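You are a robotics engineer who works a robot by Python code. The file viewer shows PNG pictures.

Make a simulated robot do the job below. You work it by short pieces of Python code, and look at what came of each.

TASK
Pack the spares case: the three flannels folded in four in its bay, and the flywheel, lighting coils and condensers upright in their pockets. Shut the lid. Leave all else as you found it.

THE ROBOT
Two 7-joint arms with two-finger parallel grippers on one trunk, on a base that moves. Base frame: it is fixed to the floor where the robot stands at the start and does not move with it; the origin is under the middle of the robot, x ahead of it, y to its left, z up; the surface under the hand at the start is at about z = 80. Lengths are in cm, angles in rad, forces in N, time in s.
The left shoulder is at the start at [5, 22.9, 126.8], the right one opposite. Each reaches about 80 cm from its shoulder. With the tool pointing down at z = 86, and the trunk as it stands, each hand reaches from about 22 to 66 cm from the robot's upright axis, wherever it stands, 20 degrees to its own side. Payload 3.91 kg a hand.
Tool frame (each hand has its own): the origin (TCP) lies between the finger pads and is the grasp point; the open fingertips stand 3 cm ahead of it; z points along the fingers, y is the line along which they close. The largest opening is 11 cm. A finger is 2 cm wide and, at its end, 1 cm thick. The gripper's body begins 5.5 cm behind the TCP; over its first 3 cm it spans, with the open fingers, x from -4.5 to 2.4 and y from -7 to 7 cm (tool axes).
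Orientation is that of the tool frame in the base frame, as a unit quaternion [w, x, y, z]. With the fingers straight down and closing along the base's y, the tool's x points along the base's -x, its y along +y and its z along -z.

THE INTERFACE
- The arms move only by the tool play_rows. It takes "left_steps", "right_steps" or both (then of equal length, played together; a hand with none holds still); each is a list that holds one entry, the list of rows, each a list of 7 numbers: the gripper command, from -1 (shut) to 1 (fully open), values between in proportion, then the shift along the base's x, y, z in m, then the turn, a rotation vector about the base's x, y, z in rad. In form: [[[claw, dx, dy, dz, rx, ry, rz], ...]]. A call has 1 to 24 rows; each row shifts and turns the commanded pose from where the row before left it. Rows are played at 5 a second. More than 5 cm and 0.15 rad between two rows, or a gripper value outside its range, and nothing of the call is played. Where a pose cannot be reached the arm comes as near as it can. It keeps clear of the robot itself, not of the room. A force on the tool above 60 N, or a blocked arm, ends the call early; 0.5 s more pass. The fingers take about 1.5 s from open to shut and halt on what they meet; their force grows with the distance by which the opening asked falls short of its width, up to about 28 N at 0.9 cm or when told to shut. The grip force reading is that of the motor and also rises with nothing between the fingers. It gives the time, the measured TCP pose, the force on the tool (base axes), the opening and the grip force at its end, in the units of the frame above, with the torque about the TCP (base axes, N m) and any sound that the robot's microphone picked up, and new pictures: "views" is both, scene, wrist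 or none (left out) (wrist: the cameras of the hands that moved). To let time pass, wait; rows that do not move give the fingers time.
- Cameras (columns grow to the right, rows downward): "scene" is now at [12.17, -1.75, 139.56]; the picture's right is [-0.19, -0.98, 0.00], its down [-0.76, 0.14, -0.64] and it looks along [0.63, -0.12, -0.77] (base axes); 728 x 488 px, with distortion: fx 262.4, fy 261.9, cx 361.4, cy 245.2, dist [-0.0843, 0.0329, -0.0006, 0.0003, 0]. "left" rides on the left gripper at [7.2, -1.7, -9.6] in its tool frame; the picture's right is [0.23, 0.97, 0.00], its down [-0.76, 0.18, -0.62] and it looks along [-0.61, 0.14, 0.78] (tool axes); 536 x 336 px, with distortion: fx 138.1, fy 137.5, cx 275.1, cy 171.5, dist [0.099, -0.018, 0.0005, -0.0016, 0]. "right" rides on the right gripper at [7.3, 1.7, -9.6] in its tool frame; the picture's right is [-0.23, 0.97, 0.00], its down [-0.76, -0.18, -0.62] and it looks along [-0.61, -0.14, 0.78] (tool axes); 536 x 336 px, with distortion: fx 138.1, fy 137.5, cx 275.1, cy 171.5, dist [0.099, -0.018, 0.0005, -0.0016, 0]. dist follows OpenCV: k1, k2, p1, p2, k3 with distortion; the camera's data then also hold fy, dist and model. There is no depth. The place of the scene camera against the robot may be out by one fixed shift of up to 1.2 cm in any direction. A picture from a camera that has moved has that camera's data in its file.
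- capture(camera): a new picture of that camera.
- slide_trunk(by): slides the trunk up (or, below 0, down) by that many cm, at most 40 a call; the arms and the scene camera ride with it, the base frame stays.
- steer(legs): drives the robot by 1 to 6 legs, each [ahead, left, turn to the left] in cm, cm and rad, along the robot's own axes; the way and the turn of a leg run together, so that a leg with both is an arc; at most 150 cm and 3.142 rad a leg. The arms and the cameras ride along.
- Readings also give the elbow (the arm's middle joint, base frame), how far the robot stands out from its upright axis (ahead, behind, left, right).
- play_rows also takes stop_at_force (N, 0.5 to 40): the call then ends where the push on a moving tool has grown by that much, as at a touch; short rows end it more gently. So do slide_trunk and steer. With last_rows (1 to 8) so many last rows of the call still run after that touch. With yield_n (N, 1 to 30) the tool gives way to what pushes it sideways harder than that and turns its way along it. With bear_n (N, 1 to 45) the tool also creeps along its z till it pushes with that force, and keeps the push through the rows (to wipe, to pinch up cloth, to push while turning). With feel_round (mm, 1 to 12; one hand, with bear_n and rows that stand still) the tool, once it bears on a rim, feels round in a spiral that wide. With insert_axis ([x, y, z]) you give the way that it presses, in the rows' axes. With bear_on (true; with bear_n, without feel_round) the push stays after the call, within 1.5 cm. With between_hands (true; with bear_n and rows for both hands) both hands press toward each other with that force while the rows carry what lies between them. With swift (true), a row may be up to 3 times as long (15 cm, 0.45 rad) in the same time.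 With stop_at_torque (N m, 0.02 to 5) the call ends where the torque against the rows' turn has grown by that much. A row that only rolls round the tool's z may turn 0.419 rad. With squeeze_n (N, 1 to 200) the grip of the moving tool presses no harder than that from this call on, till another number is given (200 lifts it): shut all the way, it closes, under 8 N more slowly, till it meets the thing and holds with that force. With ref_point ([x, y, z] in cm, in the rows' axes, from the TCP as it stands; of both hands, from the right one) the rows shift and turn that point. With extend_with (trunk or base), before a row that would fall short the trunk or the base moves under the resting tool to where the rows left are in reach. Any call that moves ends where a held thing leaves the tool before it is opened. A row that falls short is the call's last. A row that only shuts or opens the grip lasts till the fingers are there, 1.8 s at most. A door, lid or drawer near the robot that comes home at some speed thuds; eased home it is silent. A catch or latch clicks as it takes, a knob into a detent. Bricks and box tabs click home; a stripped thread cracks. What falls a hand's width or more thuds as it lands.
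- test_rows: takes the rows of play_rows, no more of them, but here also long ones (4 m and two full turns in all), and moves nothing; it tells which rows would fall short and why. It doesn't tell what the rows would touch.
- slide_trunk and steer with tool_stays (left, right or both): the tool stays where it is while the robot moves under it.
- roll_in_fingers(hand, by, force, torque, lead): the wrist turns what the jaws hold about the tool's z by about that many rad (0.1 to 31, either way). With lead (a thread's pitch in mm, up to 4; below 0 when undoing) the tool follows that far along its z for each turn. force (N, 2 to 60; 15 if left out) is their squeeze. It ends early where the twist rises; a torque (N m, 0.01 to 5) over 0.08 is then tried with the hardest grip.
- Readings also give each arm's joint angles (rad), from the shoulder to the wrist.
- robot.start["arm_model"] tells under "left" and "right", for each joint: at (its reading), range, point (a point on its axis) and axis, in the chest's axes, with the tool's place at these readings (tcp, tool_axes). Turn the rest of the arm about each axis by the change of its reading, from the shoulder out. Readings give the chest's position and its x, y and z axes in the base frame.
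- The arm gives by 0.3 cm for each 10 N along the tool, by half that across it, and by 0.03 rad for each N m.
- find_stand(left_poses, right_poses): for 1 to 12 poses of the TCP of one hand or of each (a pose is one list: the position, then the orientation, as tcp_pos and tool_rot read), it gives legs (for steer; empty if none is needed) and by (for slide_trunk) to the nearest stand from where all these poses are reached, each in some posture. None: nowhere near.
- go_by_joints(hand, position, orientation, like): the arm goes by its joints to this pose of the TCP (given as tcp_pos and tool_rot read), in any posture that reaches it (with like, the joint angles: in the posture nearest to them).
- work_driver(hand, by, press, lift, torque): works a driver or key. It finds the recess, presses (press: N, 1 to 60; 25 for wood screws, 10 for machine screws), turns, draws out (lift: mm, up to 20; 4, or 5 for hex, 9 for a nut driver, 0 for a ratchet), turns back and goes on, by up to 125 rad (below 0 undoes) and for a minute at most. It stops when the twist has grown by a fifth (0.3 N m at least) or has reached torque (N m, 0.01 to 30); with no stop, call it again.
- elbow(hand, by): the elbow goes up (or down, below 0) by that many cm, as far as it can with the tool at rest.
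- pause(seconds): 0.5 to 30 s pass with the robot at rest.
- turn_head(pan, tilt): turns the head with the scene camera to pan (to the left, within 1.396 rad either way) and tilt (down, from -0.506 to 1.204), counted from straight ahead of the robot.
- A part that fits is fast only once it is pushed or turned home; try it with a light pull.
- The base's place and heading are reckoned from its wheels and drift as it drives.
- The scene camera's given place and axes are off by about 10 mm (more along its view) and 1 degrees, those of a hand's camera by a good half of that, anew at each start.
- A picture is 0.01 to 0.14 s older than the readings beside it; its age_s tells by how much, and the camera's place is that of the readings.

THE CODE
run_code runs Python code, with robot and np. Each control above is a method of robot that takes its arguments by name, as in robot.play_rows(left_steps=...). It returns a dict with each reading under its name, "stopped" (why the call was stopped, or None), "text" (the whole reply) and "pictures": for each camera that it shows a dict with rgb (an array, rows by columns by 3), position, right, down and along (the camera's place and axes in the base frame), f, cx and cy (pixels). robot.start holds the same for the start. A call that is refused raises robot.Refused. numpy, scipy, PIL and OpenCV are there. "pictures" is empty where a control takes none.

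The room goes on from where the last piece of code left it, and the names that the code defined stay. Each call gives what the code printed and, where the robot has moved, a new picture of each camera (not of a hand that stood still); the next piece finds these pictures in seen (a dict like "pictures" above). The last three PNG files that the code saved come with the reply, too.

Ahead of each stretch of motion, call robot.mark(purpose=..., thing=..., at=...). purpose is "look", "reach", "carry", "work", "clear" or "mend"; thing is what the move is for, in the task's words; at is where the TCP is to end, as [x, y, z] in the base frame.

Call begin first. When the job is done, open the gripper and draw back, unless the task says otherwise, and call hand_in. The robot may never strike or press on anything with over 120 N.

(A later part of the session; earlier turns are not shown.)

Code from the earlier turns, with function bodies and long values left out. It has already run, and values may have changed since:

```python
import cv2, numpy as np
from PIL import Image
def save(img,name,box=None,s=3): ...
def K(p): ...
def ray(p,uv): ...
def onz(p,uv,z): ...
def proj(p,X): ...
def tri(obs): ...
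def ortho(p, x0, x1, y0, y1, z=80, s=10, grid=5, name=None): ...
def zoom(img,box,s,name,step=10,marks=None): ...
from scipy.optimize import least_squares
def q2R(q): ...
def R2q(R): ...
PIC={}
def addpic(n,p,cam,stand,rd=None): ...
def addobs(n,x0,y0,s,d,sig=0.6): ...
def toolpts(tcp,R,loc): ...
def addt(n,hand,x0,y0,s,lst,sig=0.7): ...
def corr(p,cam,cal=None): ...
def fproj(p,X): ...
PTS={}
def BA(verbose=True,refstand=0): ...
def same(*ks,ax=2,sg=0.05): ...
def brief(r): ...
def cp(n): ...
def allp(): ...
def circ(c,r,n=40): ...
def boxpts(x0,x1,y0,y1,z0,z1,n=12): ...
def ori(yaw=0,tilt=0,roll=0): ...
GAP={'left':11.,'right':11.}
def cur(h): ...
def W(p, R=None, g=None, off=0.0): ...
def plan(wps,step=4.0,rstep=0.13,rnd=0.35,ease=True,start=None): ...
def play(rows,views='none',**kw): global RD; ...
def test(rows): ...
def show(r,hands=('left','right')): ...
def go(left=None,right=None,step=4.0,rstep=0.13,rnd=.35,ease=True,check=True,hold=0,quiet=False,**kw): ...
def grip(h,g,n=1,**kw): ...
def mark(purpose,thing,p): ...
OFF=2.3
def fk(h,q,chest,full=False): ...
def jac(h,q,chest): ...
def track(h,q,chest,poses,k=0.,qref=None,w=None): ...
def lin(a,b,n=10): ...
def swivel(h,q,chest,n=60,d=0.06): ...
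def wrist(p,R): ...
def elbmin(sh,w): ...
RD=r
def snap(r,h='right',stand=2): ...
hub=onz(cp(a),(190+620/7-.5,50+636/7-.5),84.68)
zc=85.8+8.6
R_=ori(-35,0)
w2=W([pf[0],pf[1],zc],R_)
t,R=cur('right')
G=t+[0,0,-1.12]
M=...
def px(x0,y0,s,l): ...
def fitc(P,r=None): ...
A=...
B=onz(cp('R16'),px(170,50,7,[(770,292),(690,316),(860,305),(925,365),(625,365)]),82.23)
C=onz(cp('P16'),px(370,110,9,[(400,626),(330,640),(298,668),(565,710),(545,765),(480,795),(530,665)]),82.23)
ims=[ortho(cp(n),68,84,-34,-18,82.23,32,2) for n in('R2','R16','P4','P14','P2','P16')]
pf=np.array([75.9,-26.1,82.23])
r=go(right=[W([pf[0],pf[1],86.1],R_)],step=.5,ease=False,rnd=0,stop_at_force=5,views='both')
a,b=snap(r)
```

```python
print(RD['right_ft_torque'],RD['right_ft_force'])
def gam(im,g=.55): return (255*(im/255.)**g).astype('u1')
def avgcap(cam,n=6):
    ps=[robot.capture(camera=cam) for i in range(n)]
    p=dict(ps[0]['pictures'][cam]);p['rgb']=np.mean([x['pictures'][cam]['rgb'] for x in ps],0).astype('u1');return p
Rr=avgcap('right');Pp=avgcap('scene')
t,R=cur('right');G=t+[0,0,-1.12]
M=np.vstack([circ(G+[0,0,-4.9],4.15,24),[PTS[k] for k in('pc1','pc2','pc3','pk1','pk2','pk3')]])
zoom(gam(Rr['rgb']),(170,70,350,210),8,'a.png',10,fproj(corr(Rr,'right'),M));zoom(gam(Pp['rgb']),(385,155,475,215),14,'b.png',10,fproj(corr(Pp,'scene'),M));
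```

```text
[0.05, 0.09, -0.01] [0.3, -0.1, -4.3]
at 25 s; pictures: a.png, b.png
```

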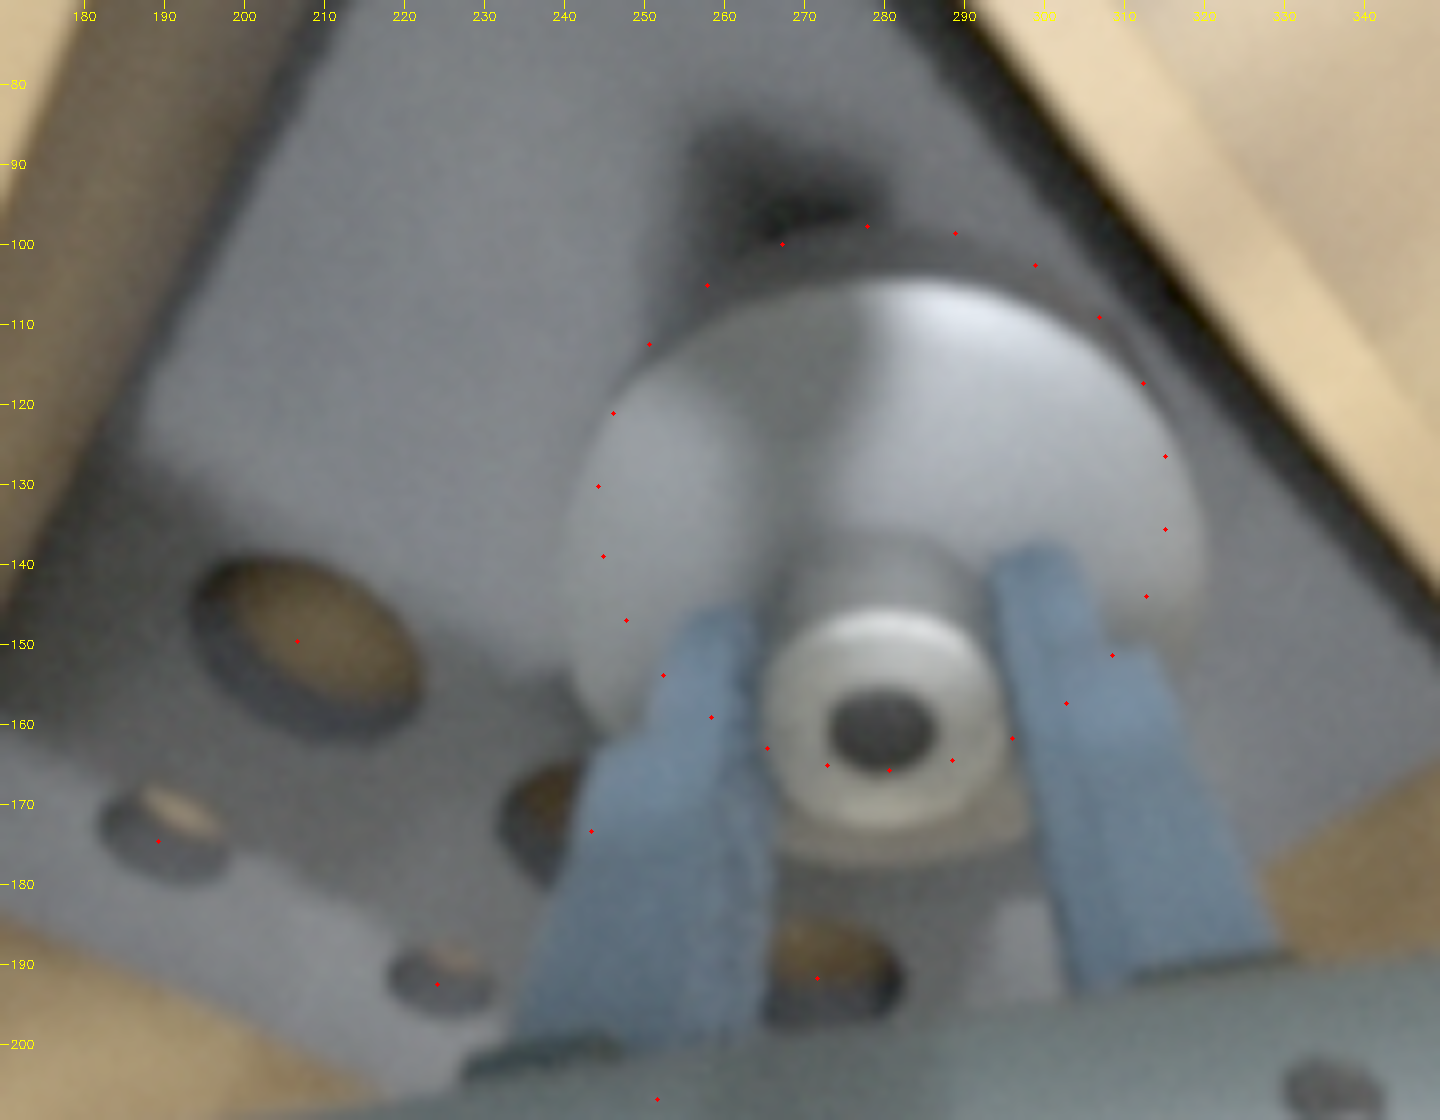

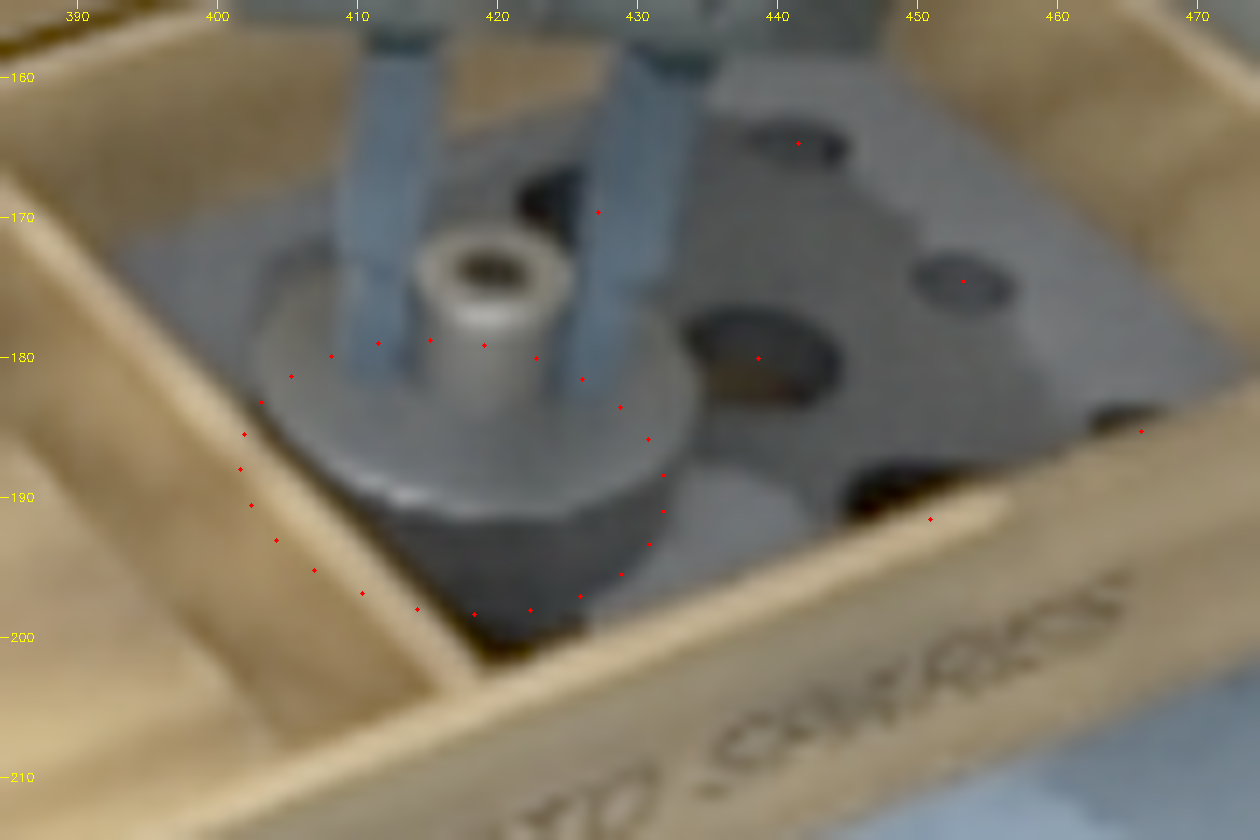

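```python
mark('carry','flywheel',[76.15,-26.3,86.5])
play({'right':[[-1,0.002,-0.0016,0.0008,0,0,0]]})
r=play({'right':[[-1,0,0,-0.004,0,0,0]]*6},stop_at_force=5,views='both');show(r,['right']);print(r['right_ft_torque'])
```

```text
t 27.5 stopped stopped in row 6 (right hand): the force on the tool changed by as much as was asked; the commanded pose now lies on the row's line, as far along as the tool got
  right [76.12, -26.33, 86.78] [-0.001, 0.303, 0.953, 0.001] F [-0.1, -0.5, -3.3] gap 2.95 g 22.3 elb [46.12, -26.8, 104.3] q [ 0.91  0.82 -0.71  1.11  1.03 -1.65  0.69]
   right joints allow a turn about the tool's z of: [2.443, -3.665] | stands out: [58.0, 30.0, 46.0, 52.0] | chest position: [22.7, 17.85, 116.79] | stops so far: 1 | stopped in row 6 (right hand): the force on the tool changed by as much as was asked; the commanded pose now lies on the row's line, as far along as the tool got
[0.13, -0.09, 0.01]
at 27 s; pictures: scene, right
```

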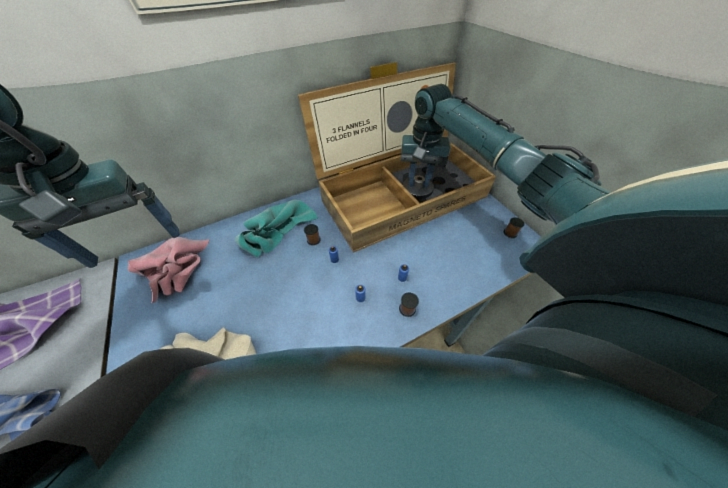

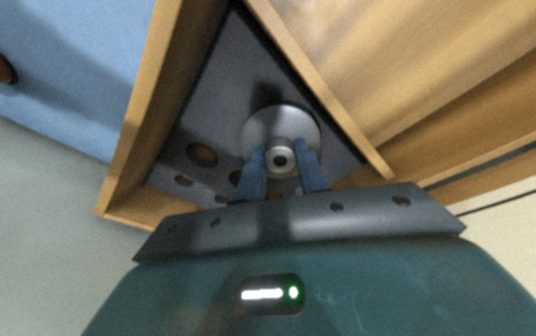

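```python
import time
t,R=cur('right');mark('clear','flywheel',t+[0,0,6])
grip('right',4.6)
c=PTS['coilC'];R_=ori(-60,15);w=W(c+[0,0,3.2],R_,5.4,OFF);mark('reach','lighting coil',w[0])
r=go(right=[W(t+[0,0,6.5],R,5.4),W([62,-34,93],ori(-50,10)),w],step=3.8,views='both');a,b=snap(r)
def viewpart(a,c,rad,name='a.png'):
    u=fproj(cp(a),c)[0].astype(int);box=(u[0]-60,max(u[1]-60,0),u[0]+60,max(u[1]-60,0)+120)
    zoom(gam(PIC[a]['p']['rgb'],.7),box,7,name,10,fproj(cp(a),np.vstack([circ(c,rad,16),c])));print('box',box);return box
box=viewpart(a,c,1.55)
```

```text
t 28.6 stopped None
  right [76.13, -26.33, 86.75] [-0.001, 0.303, 0.953, 0.001] F [0.3, -0.8, 1.2] gap 4.55 g 0.0 elb [46.1, -26.7, 104.31] q [ 0.91  0.82 -0.71  1.1   1.03 -1.65  0.68]
   right joints allow a turn about the tool's z of: [2.443, -3.665] | stands out: [58.0, 30.0, 46.0, 52.0] | chest position: [22.67, 17.88, 116.8] | stops so far: 1
t 31.3 stopped None
  right [52.46, -38.26, 89.16] [0.114, 0.493, 0.86, -0.065] F [-0.1, -0.4, 0.7] gap 5.25 g 0.1 elb [26.4, -34.59, 126.2] q [ 0.26  1.93 -0.9   1.94  1.39 -0.81  1.37]
   right joints allow a turn about the tool's z of: [1.571, -4.363] | stands out: [54.0, 30.0, 46.0, 60.0] | chest position: [22.69, 17.9, 116.74] | stops so far: 1
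['R20', 'P20']
box (np.int64(218), np.int64(73), np.int64(338), np.int64(193))
at 31 s; pictures: scene, right, a.png
```

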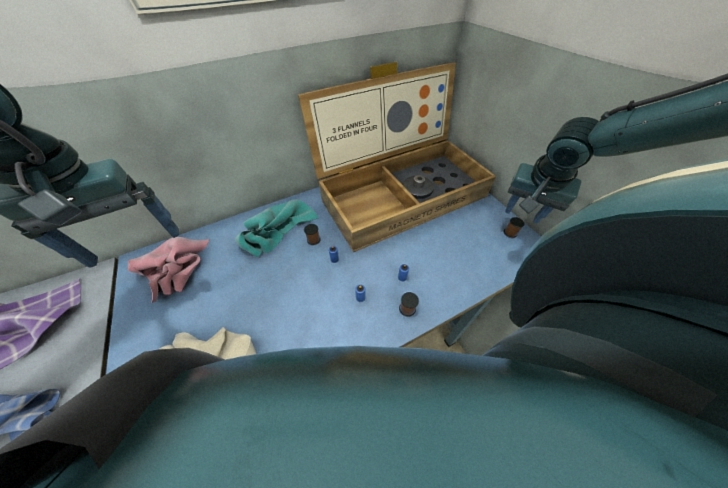

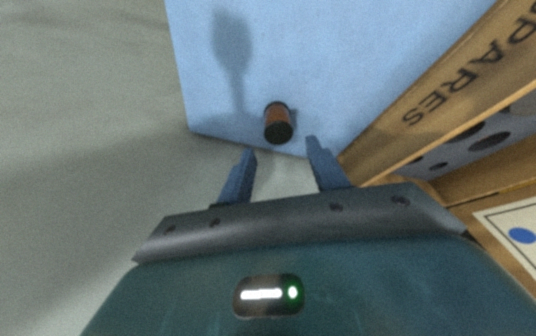

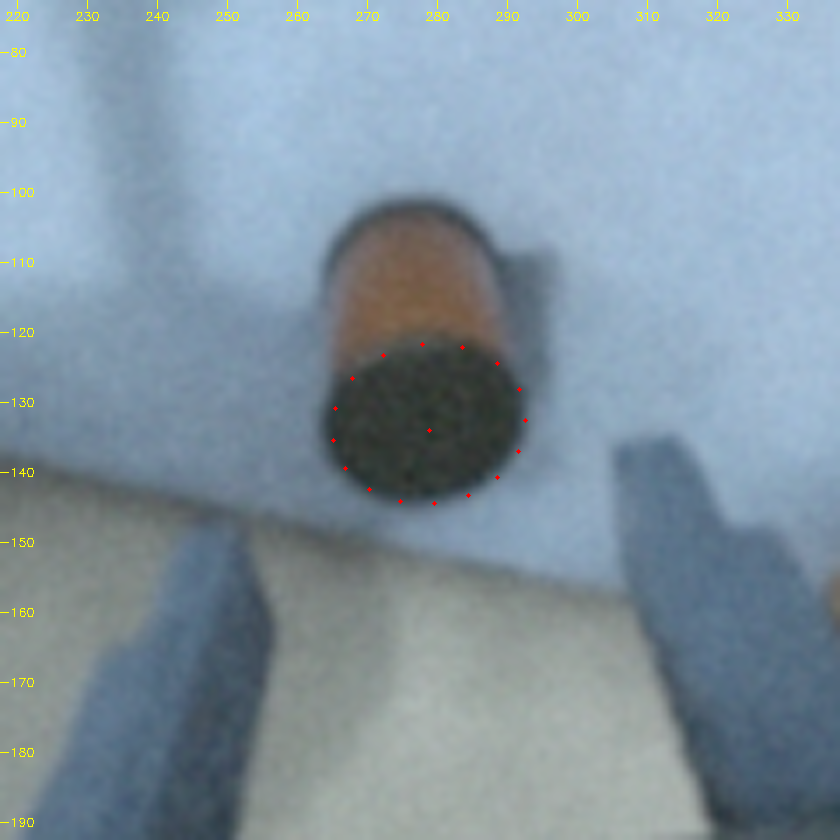

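```python
def pick(c,R_,dia,thing,dz=-.8,sq=12):
    w=W(np.array(c)+[0,0,dz],R_,dia+1.3,OFF);mark('reach',thing,w[0])
    r=go(right=[w],step=2.0,views='wrist');p=r['pictures']['right']
    u=fproj(corr(p,'right'),c)[0].astype(int)
    zoom(gam(p['rgb'],.7),(u[0]-50,u[1]-50,u[0]+50,u[1]+50),5,'c.png',10,fproj(corr(p,'right'),circ(c,dia/2,16)))
    r=grip('right',0,squeeze_n=sq)
    assert dia-.6<r['right_finger_gap']<dia+.5,'missed'
def carry(c,Rp,pk,R_,thing,via=(),zb=88.4):
    # G height with the part's foot at zb
    zc=zb+(Gpt()[2]-79.8)
    w2=W([pk[0],pk[1],zc-.6],R_,None,OFF);mark('carry',thing,w2[0]-[0,0,7])
    d=np.array(pk[:2])-c[:2];d=d/np.linalg.norm(d)
    wp=[W([c[0]+d[0]*.8,c[1]+d[1]*.8,zc+.8],Rp,None,OFF)]+[W([*v[:2],zc+.5],v[2],None,OFF) for v in via]+[w2]
    return go(right=wp,step=3.8,views='both')
def viewpk(a,rad,prad,pk,top):
    p=avgcap('right');PIC[a]['p']=p;G=Gpt()
    M=np.vstack([circ(G+[0,0,top],rad,12),circ(G+[0,0,top-4],rad,12),circ(pk,prad,12),[PTS[k] for k in('pc1','pc2','pc3','pk1','pk2','pk3')]])
    zoom(gam(p['rgb'],.6),(210,50,350,180),9,'a.png',10,fproj(cp(a),M))
c=onz(cp(a),(218+423/7-.5,73+420/7-.5),83.78);print(c)
pick(c,ori(-60,15),3.2,'lighting coil')
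r=carry(c,ori(-60,15),PTS['pk3'],ori(-20,15),'lighting coil',via=[(68,-35,ori(-40,15))]);a,b=snap(r)
viewpk(a,1.62,1.8,PTS['pk3'],.8)
```

```text
[ 52.742 -38.702  83.78 ]
t 32.4 stopped None
  right [52.55, -38.22, 85.15] [0.113, 0.497, 0.858, -0.065] F [0.0, -0.4, 0.4] gap 4.66 g 0.1 elb [27.38, -35.41, 123.18] q [ 0.23  1.83 -0.92  1.89  1.28 -0.78  1.44]
   right joints allow a turn about the tool's z of: [1.571, -6.283] | stands out: [54.0, 30.0, 46.0, 60.0] | chest position: [22.69, 17.9, 116.74] | stops so far: 1
t 33.8 stopped None
  right [52.54, -38.22, 85.14] [0.114, 0.496, 0.858, -0.066] F [-0.1, -0.6, 0.6] gap 3.3 g 10.9 elb [27.38, -35.41, 123.18] q [ 0.23  1.83 -0.92  1.89  1.28 -0.78  1.44]
   right joints allow a turn about the tool's z of: [1.571, -6.283] | stands out: [54.0, 30.0, 46.0, 60.0] | chest position: [22.68, 17.9, 116.74] | stops so far: 1
Traceback (most recent call last):
  File "code27", line 22, in <module>
    r=carry(c,ori(-60,15),PTS['pk3'],ori(-20,15),'lighting coil',via=[(68,-35,ori(-40,15))]);a,b=snap(r)
  File "code27", line 11, in carry
    zc=zb+(Gpt()[2]-79.8)
           ^^^
NameError: name 'Gpt' is not defined
at 34 s; pictures: scene, right, c.png
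```

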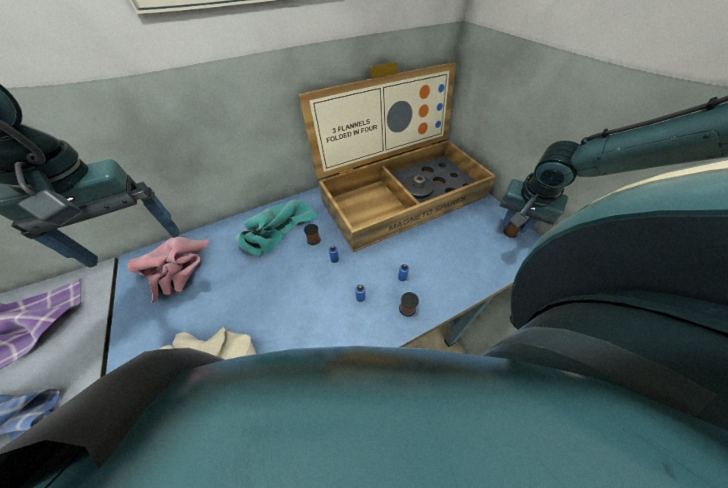

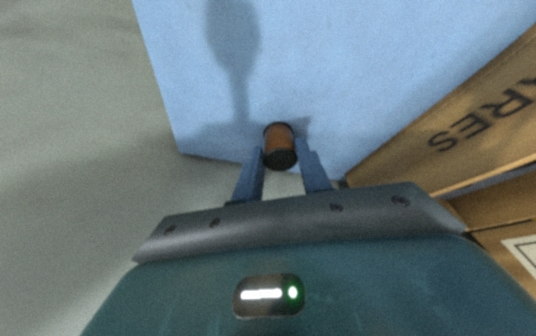

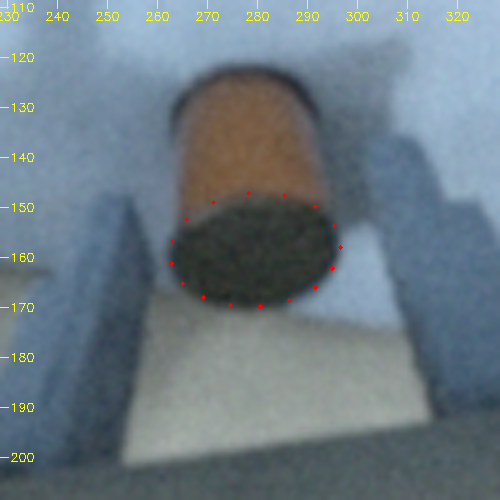

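```python
def Gpt(h='right',off=OFF): t,R=cur(h);return t+R.apply([0,0,off])
r=carry(c,ori(-60,15),PTS['pk3'],ori(-20,15),'lighting coil',via=[(68,-35,ori(-40,15))]);a,b=snap(r)
viewpk(a,1.65,1.8,PTS['pk3'],.85)
```

```text
t 36.8 stopped None
  right [80.79, -33.61, 93.08] [0.129, 0.172, 0.976, -0.024] F [-0.4, -0.8, -1.0] gap 3.3 g 10.3 elb [46.88, -27.19, 106.51] q [ 1.    0.83 -0.58  0.98  0.88 -1.52  0.24]
   right joints allow a turn about the tool's z of: [3.491, -3.316] | stands out: [61.0, 30.0, 46.0, 57.0] | chest position: [22.7, 17.89, 116.85] | stops so far: 1
['R22', 'P22']
at 37 s; pictures: scene, right, a.png
```

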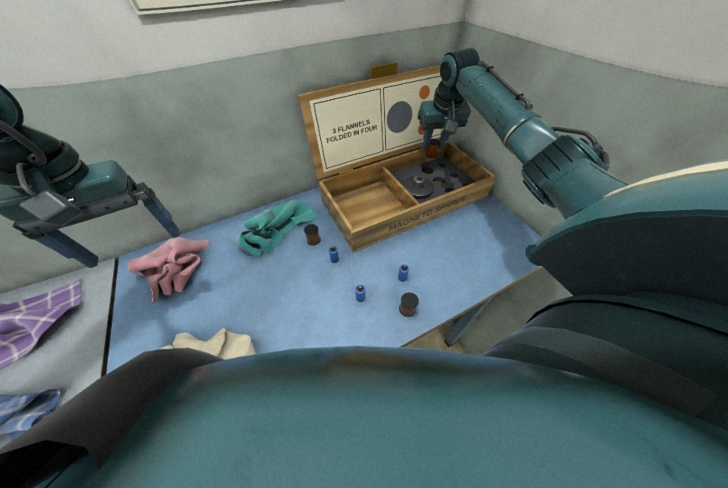

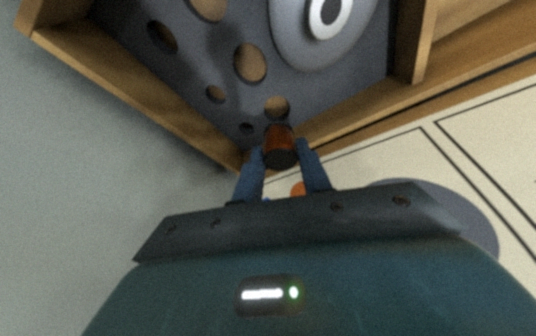

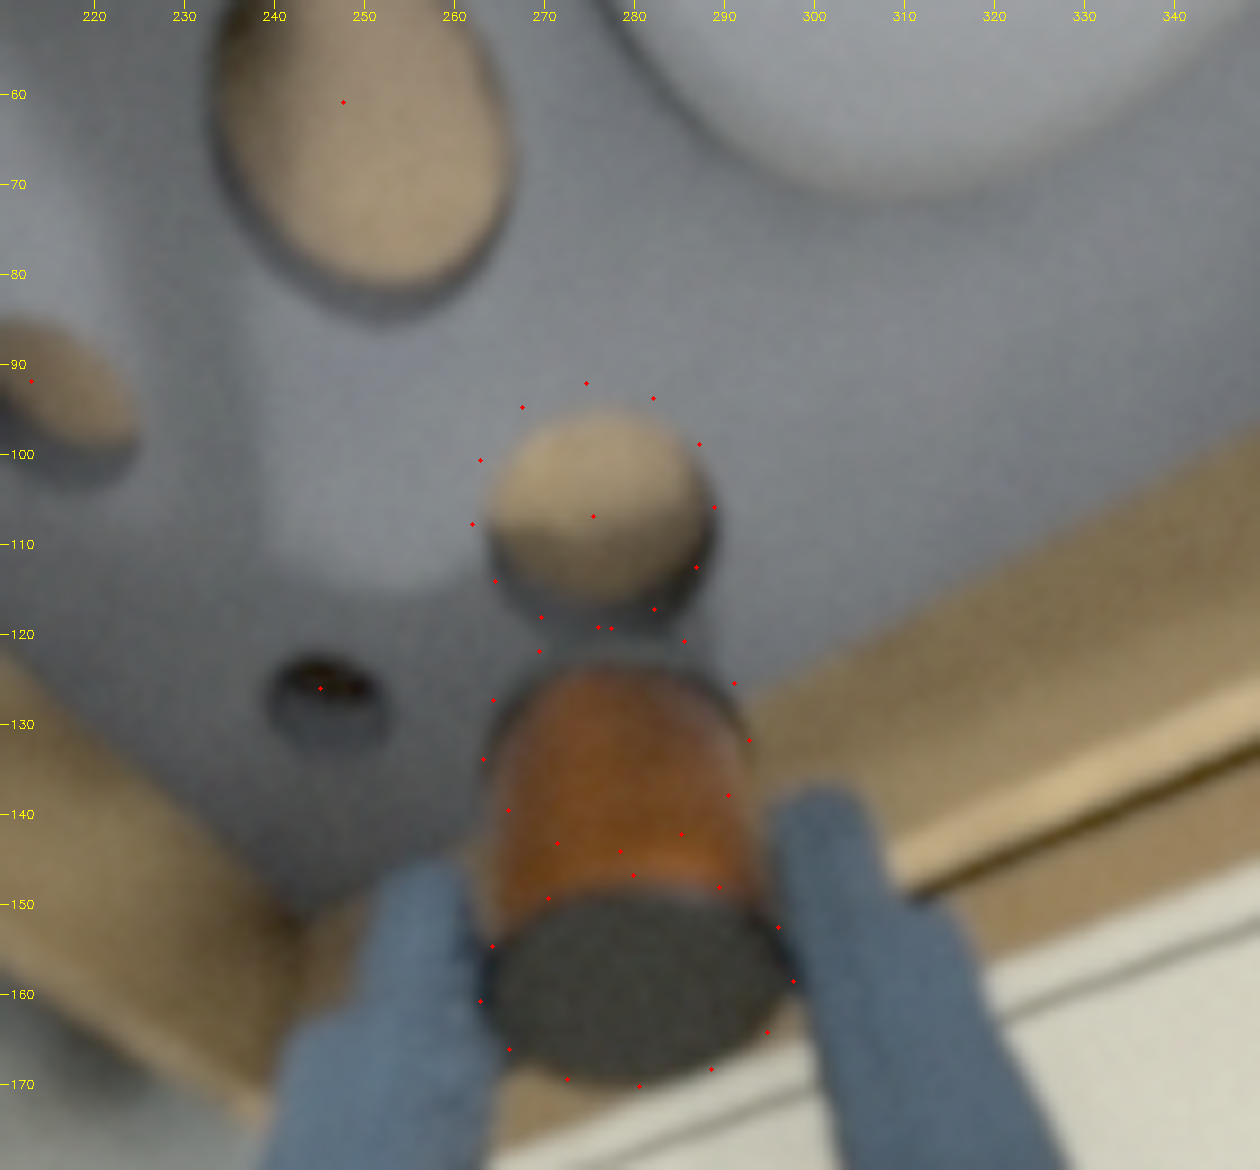

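```python
pk=onz(cp(a),(276.6,108.2),82.25);print(pk,PTS['pk3'])
R_=ori(-20,15)
# G is 3.15 above the part's foot
r=go(right=[W([pk[0]-.1,pk[1]+.03,82.25+.55+3.15],R_,None,OFF)],step=2.5,views='both');a,b=snap(r)
def viewrim(a,rad,prad,pk,foot=3.15):
    p=avgcap('right');PIC[a]['p']=p;G=Gpt()
    M=np.vstack([circ(G-[0,0,foot],rad,16),circ(pk,prad,16)])
    im=zoom(gam(p['rgb'],.55),(245,100,315,175),12,None,10);im2=zoom(gam(p['rgb'],.55),(245,100,315,175),12,None,10,fproj(cp(a),M))
    Image.fromarray(np.hstack([im,im2])).save('a.png');print('G',G)
viewrim(a,1.62,1.75,pk)
```

```text
[ 81.608 -33.834  82.25 ] [ 81.37  -33.878  82.228]
t 38.6 stopped None
  right [81.06, -33.67, 88.3] [0.129, 0.173, 0.976, -0.024] F [-0.9, -0.6, -0.7] gap 3.3 g 10.5 elb [46.91, -26.31, 104.9] q [ 0.94  0.79 -0.58  0.91  0.87 -1.41  0.22]
   right joints allow a turn about the tool's z of: [3.491, -3.316] | stands out: [61.0, 30.0, 46.0, 57.0] | chest position: [22.71, 17.89, 116.85] | stops so far: 1
['R24', 'P24']
G [ 81.62  -33.88   86.079]
at 39 s; pictures: scene, right, a.png
```

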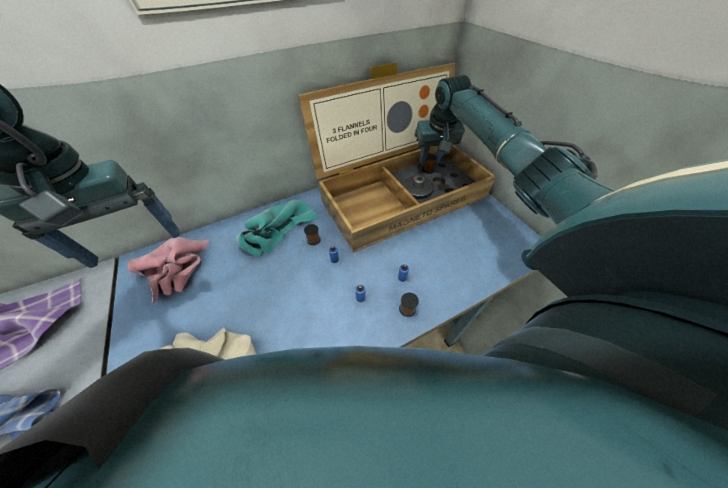

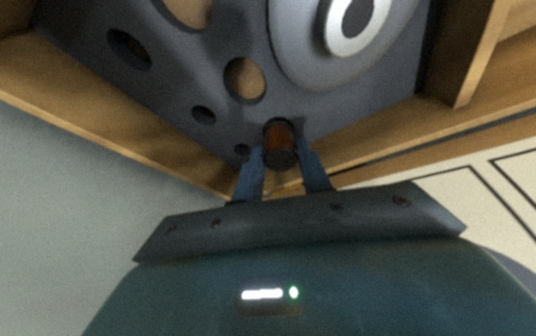

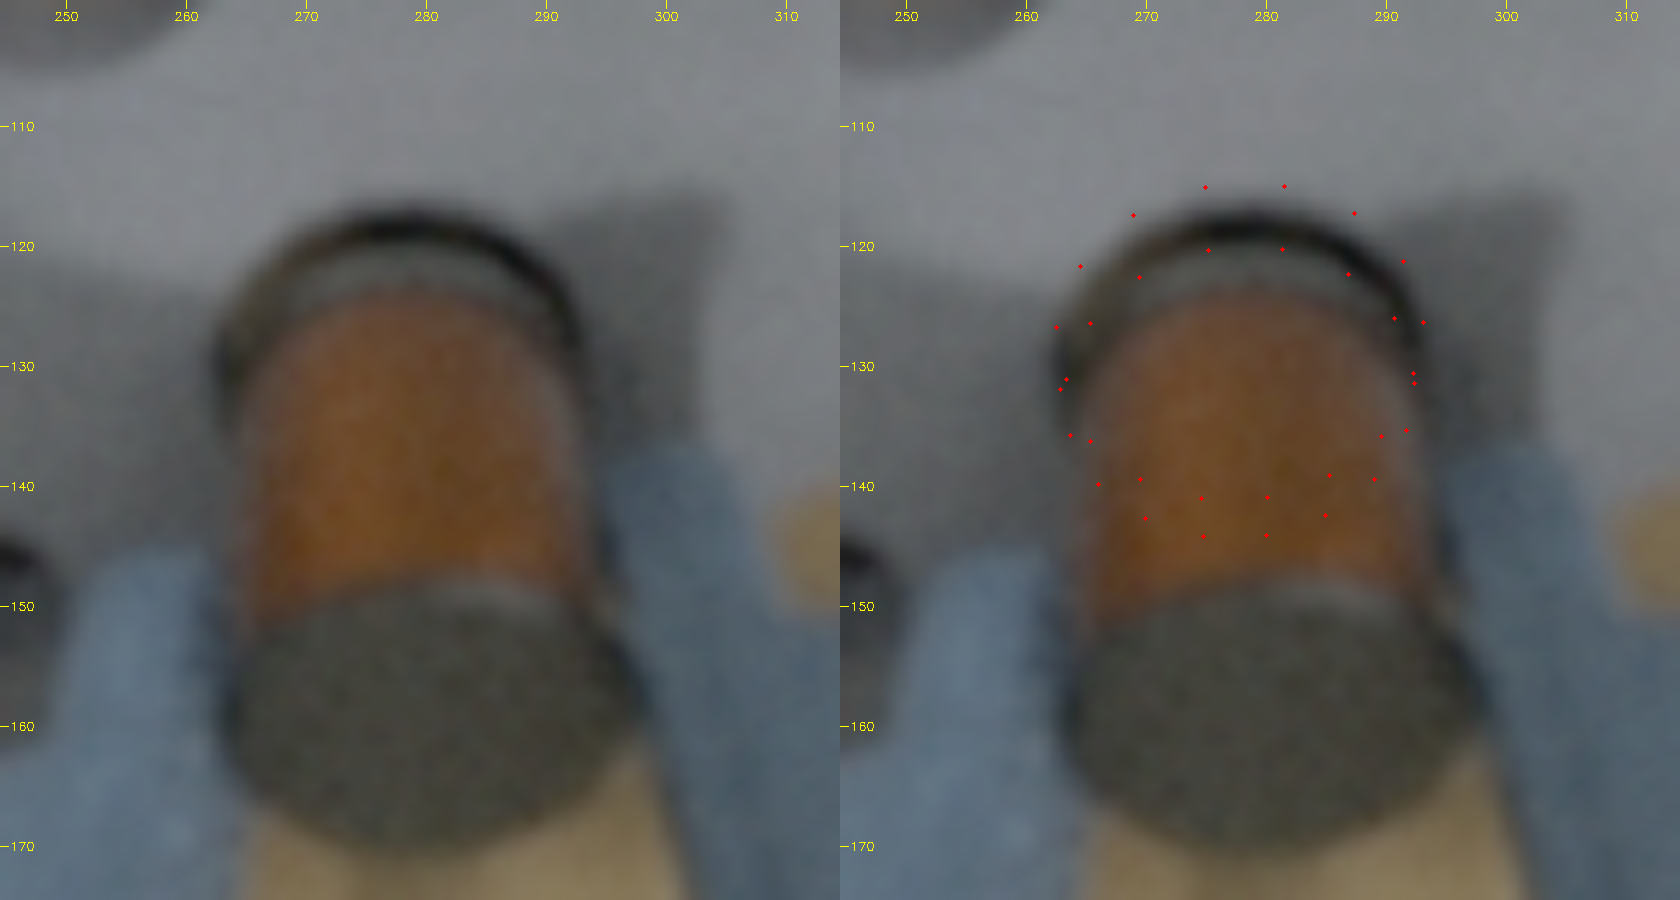

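```python
def insert(fwd=0,left=0,depth=None,f=3,yaw=None):
    t,R=cur('right');x=R.apply([-1,0,0]);x[2]=0;x/=np.linalg.norm(x);y=np.cross([0,0,1],x)
    d=(fwd*x+left*y)/100;G=Gpt();n=int(np.ceil((G[2]-(80.8+3.15-.5))/.4))
    rows=[[-1,d[0],d[1],-.001,0,0,0]]+[[-1,0,0,-.004,0,0,0]]*n
    r=play({'right':rows},stop_at_force=f,views='both');show(r,['right']);print('G',Gpt(),'foot',Gpt()[2]-3.15,r['right_ft_torque'])
    zoom(gam(r['pictures']['right']['rgb'],.6),(220,80,340,190),6,'a.png',10);return r
r=insert(.13,0)
```

```text
t 40.8 stopped stopped in row 8 (right hand): the force on the tool changed by as much as was asked; the commanded pose now lies on the row's line, as far along as the tool got
  right [81.15, -33.73, 86.2] [0.13, 0.173, 0.976, -0.023] F [-0.9, -0.8, 0.8] gap 3.3 g 10.3 elb [47.08, -25.8, 104.3] q [ 0.92  0.77 -0.58  0.86  0.86 -1.36  0.2 ]
   right joints allow a turn about the tool's z of: [2.967, -3.316] | stands out: [61.0, 30.0, 46.0, 58.0] | chest position: [22.69, 17.9, 116.85] | stops so far: 1 | stopped in row 8 (right hand): the force on the tool changed by as much as was asked; the commanded pose now lies on the row's line, as far along as the tool got
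G [ 81.715 -33.937  83.98 ] foot 80.83017869179366 [0.12, -0.16, 0.03]
at 41 s; pictures: scene, right, a.png
```

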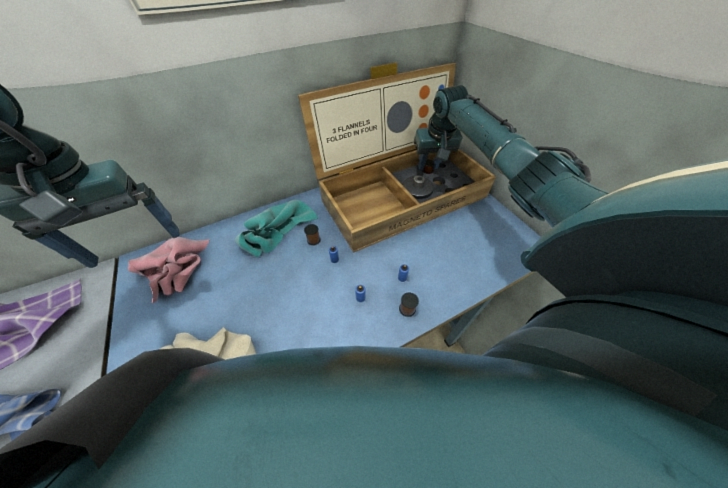

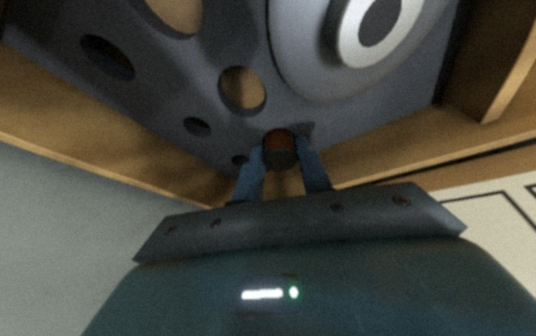

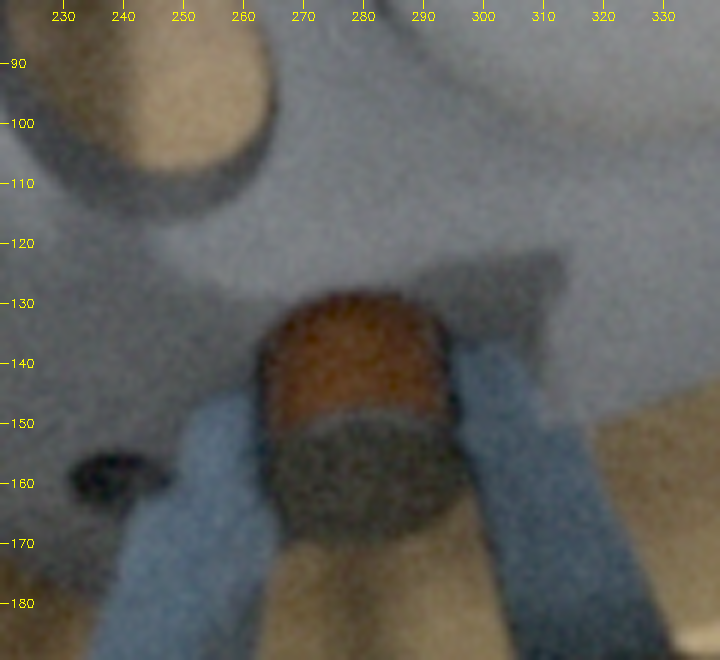

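```python
def release_to(thing,dia,nxt,c,R_,ndia,via=(),extra=.8):
    t,R=cur('right');mark('clear',thing,t+[0,0,6])
    grip('right',dia+extra)
    w=W(np.array(c)+[0,0,3.2],R_,ndia+2.2,OFF);mark('reach',nxt,w[0])
    r=go(right=[W(t+[0,0,6.6],R,dia+extra)]+[W(v[:3],v[3]) for v in via]+[w],step=4.0,views='both');return snap(r)
a,b=release_to('lighting coil',3.3,'lighting coil',PTS['coilA'],ori(-65,15),3.3,via=[(62,-18,93,ori(-45,15))])
box=viewpart(a,PTS['coilA'],1.62)
```

```text
t 41.4 stopped None
  right [81.1, -33.74, 86.17] [0.126, 0.174, 0.976, -0.023] F [-0.5, -0.6, 0.3] gap 4.1 g 0.1 elb [47.21, -25.7, 104.39] q [ 0.93  0.77 -0.58  0.85  0.86 -1.37  0.2 ]
   right joints allow a turn about the tool's z of: [2.967, -3.316] | stands out: [61.0, 30.0, 46.0, 58.0] | chest position: [22.7, 17.9, 116.85] | stops so far: 1
Traceback (most recent call last):
  File "code31", line 7, in <module>
    a,b=release_to('lighting coil',3.3,'lighting coil',PTS['coilA'],ori(-65,15),3.3,via=[(62,-18,93,ori(-45,15))])
        ~~~~~~~~~~^^^^^^^^^^^^^^^^^^^^^^^^^^^^^^^^^^^^^^^^^^^^^^^^^^^^^^^^^^^^^^^^^^^^^^^^^^^^^^^^^^^^^^^^^^^^^^^^
  File "code31", line 6, in release_to
    r=go(right=[W(t+[0,0,6.6],R,dia+extra)]+[W(v[:3],v[3]) for v in via]+[w],step=4.0,views='both');return snap(r)
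  File "code12", line 65, in go
    if 'short' in t: raise RuntimeError(t)
                     ^^^^^^^^^^^^^^^^^^^^^
RuntimeError: right hand would fall short: row 13, 14 (row 13: joint 4 at its end (1 is at the shoulder); short by 1.9 cm and 0.035 rad; the last pose is in reach with the trunk moved by 5.0 cm; with extend_with the robot looks for a place from which the rows are in reach)
at 41 s; pictures: scene, right
```

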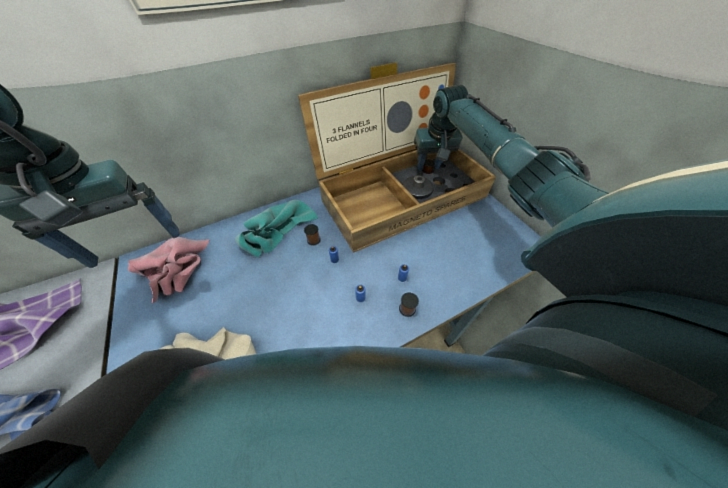

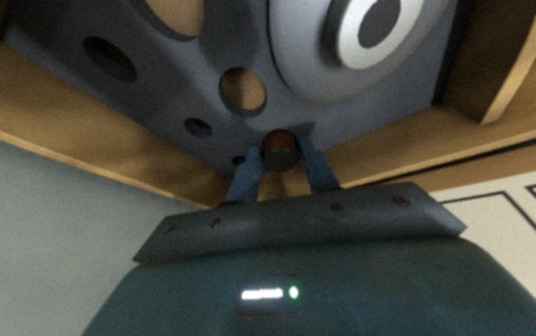

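```python
def depart(nxt,c,R_,ndia,via=(),hov=3.2):
    t,R=cur('right')
    w=W(np.array(c)+[0,0,hov],R_,ndia+2.2,OFF);mark('reach',nxt,w[0])
    r=go(right=[W(t+[0,0,6.6],R,GAP['right'])]+[W(v[:3],v[3]) for v in via]+[w],step=4.0,views='both');return snap(r)
a,b=depart('lighting coil',PTS['coilB'],ori(0,15),3.3,via=[(74.5,2,93,ori(-3,15))])
box=viewpart(a,PTS['coilB'],1.62)
```

```text
t 44.6 stopped None
  right [74.25, 5.26, 89.28] [0.131, 0.0, 0.991, 0.004] F [-1.2, -0.6, 0.1] gap 5.54 g 0.0 elb [50.0, -15.89, 98.13] q [ 0.83  0.41 -0.84  1.68  0.69 -1.76  0.83]
   right joints allow a turn about the tool's z of: [2.967, -4.189] | stands out: [54.0, 30.0, 46.0, 41.0] | chest position: [22.69, 17.89, 116.83] | stops so far: 1
['R26', 'P26']
box (np.int64(216), np.int64(72), np.int64(336), np.int64(192))
at 45 s; pictures: scene, right, a.png
```

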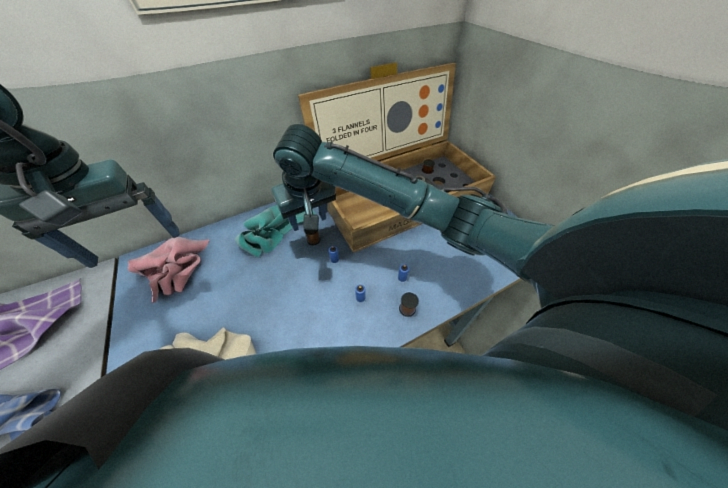

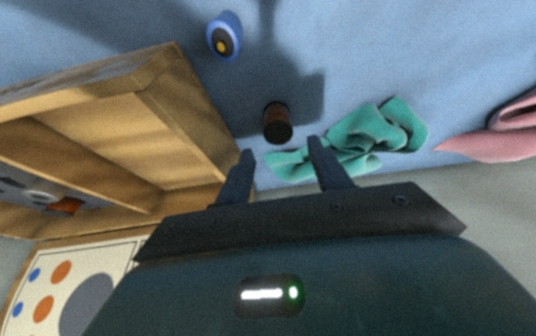

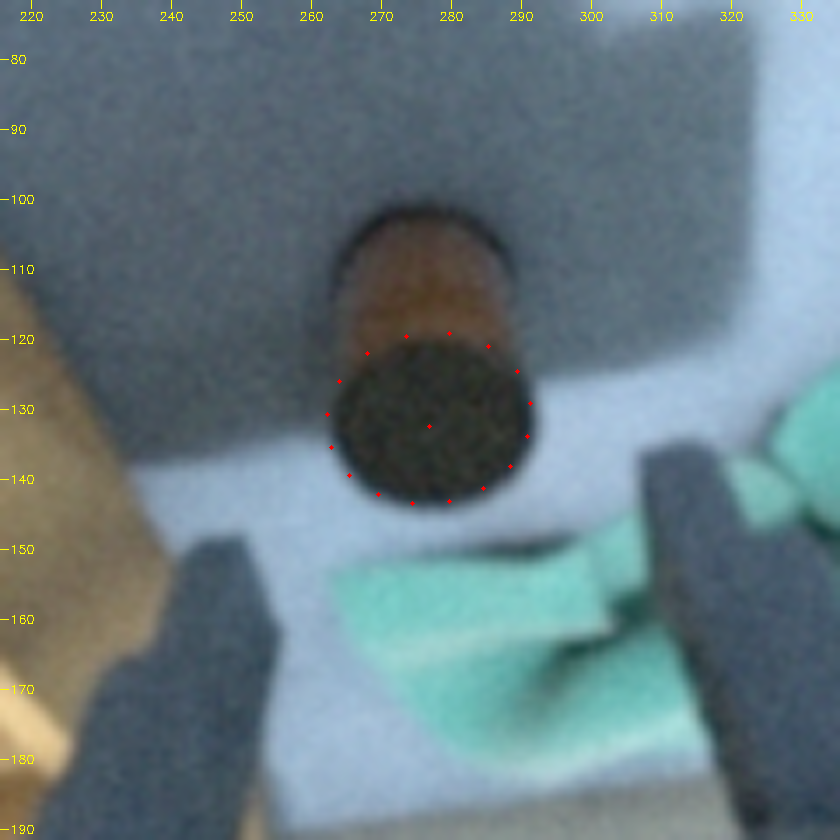

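```python
DP=np.array([.33,-.08,0])
def carry2(c,Rp,pk,R_,thing,via=(),lift=.8):
    global FOOT
    FOOT=Gpt()[2]-79.8;zc=88.4+FOOT
    w2=W([pk[0],pk[1],zc-.6],R_,None,OFF);w3=W([pk[0],pk[1],82.25+.6+FOOT],R_,None,OFF);mark('carry',thing,w3[0]-[0,0,2])
    d=np.array(pk[:2])-c[:2];d=d/np.linalg.norm(d)
    wp=[W([c[0]+d[0]*lift,c[1]+d[1]*lift,zc+.8],Rp,None,OFF)]+[W([*v[:2],zc+.5],v[2],None,OFF) for v in via]+[w2,w3]
    return go(right=wp,step=[3.8]*(len(wp)-1)+[1.7],views='both',hold=1)
def insert(fwd=0,left=0,f=3):
    t,R=cur('right');x=R.apply([-1,0,0]);x[2]=0;x/=np.linalg.norm(x);y=np.cross([0,0,1],x)
    d=(fwd*x+left*y)/100;G=Gpt();n=int(np.ceil((G[2]-(80.8+FOOT-.5))/.4))
    rows=[[-1,d[0],d[1],-.001,0,0,0]]+[[-1,0,0,-.004,0,0,0]]*n
    r=play({'right':rows},stop_at_force=f,views='both');show(r,['right']);print('G',Gpt(),'foot',Gpt()[2]-FOOT,r['right_ft_torque'])
    zoom(gam(r['pictures']['right']['rgb'],.6),(220,80,340,190),6,'b.png',10);return Gpt()[2]-FOOT<81.15
c=onz(cp(a),fproj(cp(a),PTS['coilB'])[0]+[.7,.6],83.78);print(c)
pick(c,ori(0,15),3.3,'lighting coil',dz=-.65)
pk=PTS['pk2']+DP
r=carry2(c,ori(0,15),pk,ori(-3,15),'lighting coil');a,b=snap(r)
viewrim(a,1.62,1.75,pk,FOOT)
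```

```text
[74.914  5.261 83.78 ]
t 45.7 stopped None
  right [74.25, 5.25, 85.32] [0.132, -0.002, 0.991, -0.001] F [-0.9, -0.9, 0.2] gap 4.75 g 0.0 elb [48.91, -15.81, 96.78] q [ 0.77  0.4  -0.87  1.63  0.64 -1.67  0.81]
   right joints allow a turn about the tool's z of: [2.793, -4.189] | stands out: [54.0, 30.0, 46.0, 41.0] | chest position: [22.7, 17.9, 116.83] | stops so far: 1
t 46.9 stopped None
  right [74.25, 5.25, 85.31] [0.131, -0.001, 0.991, -0.003] F [-0.4, -0.6, 0.1] gap 3.35 g 10.4 elb [49.01, -15.7, 96.91] q [ 0.78  0.4  -0.87  1.62  0.64 -1.67  0.81]
   right joints allow a turn about the tool's z of: [2.793, -4.189] | stands out: [54.0, 30.0, 46.0, 41.0] | chest position: [22.7, 17.9, 116.83] | stops so far: 1
t 50.7 stopped None
  right [75.63, -33.72, 88.3] [0.13, 0.027, 0.991, -0.005] F [-0.9, -0.8, -0.9] gap 3.35 g 10.1 elb [40.91, -30.48, 104.89] q [ 0.74  1.   -0.55  1.2   1.08 -1.4   0.02]
   right joints allow a turn about the tool's z of: [4.014, -2.967] | stands out: [56.0, 30.0, 46.0, 58.0] | chest position: [22.71, 17.9, 116.85] | stops so far: 1
['R28', 'P28']
G [ 76.222 -33.759  86.078]
at 51 s; pictures: scene, right, c.png, a.png
```

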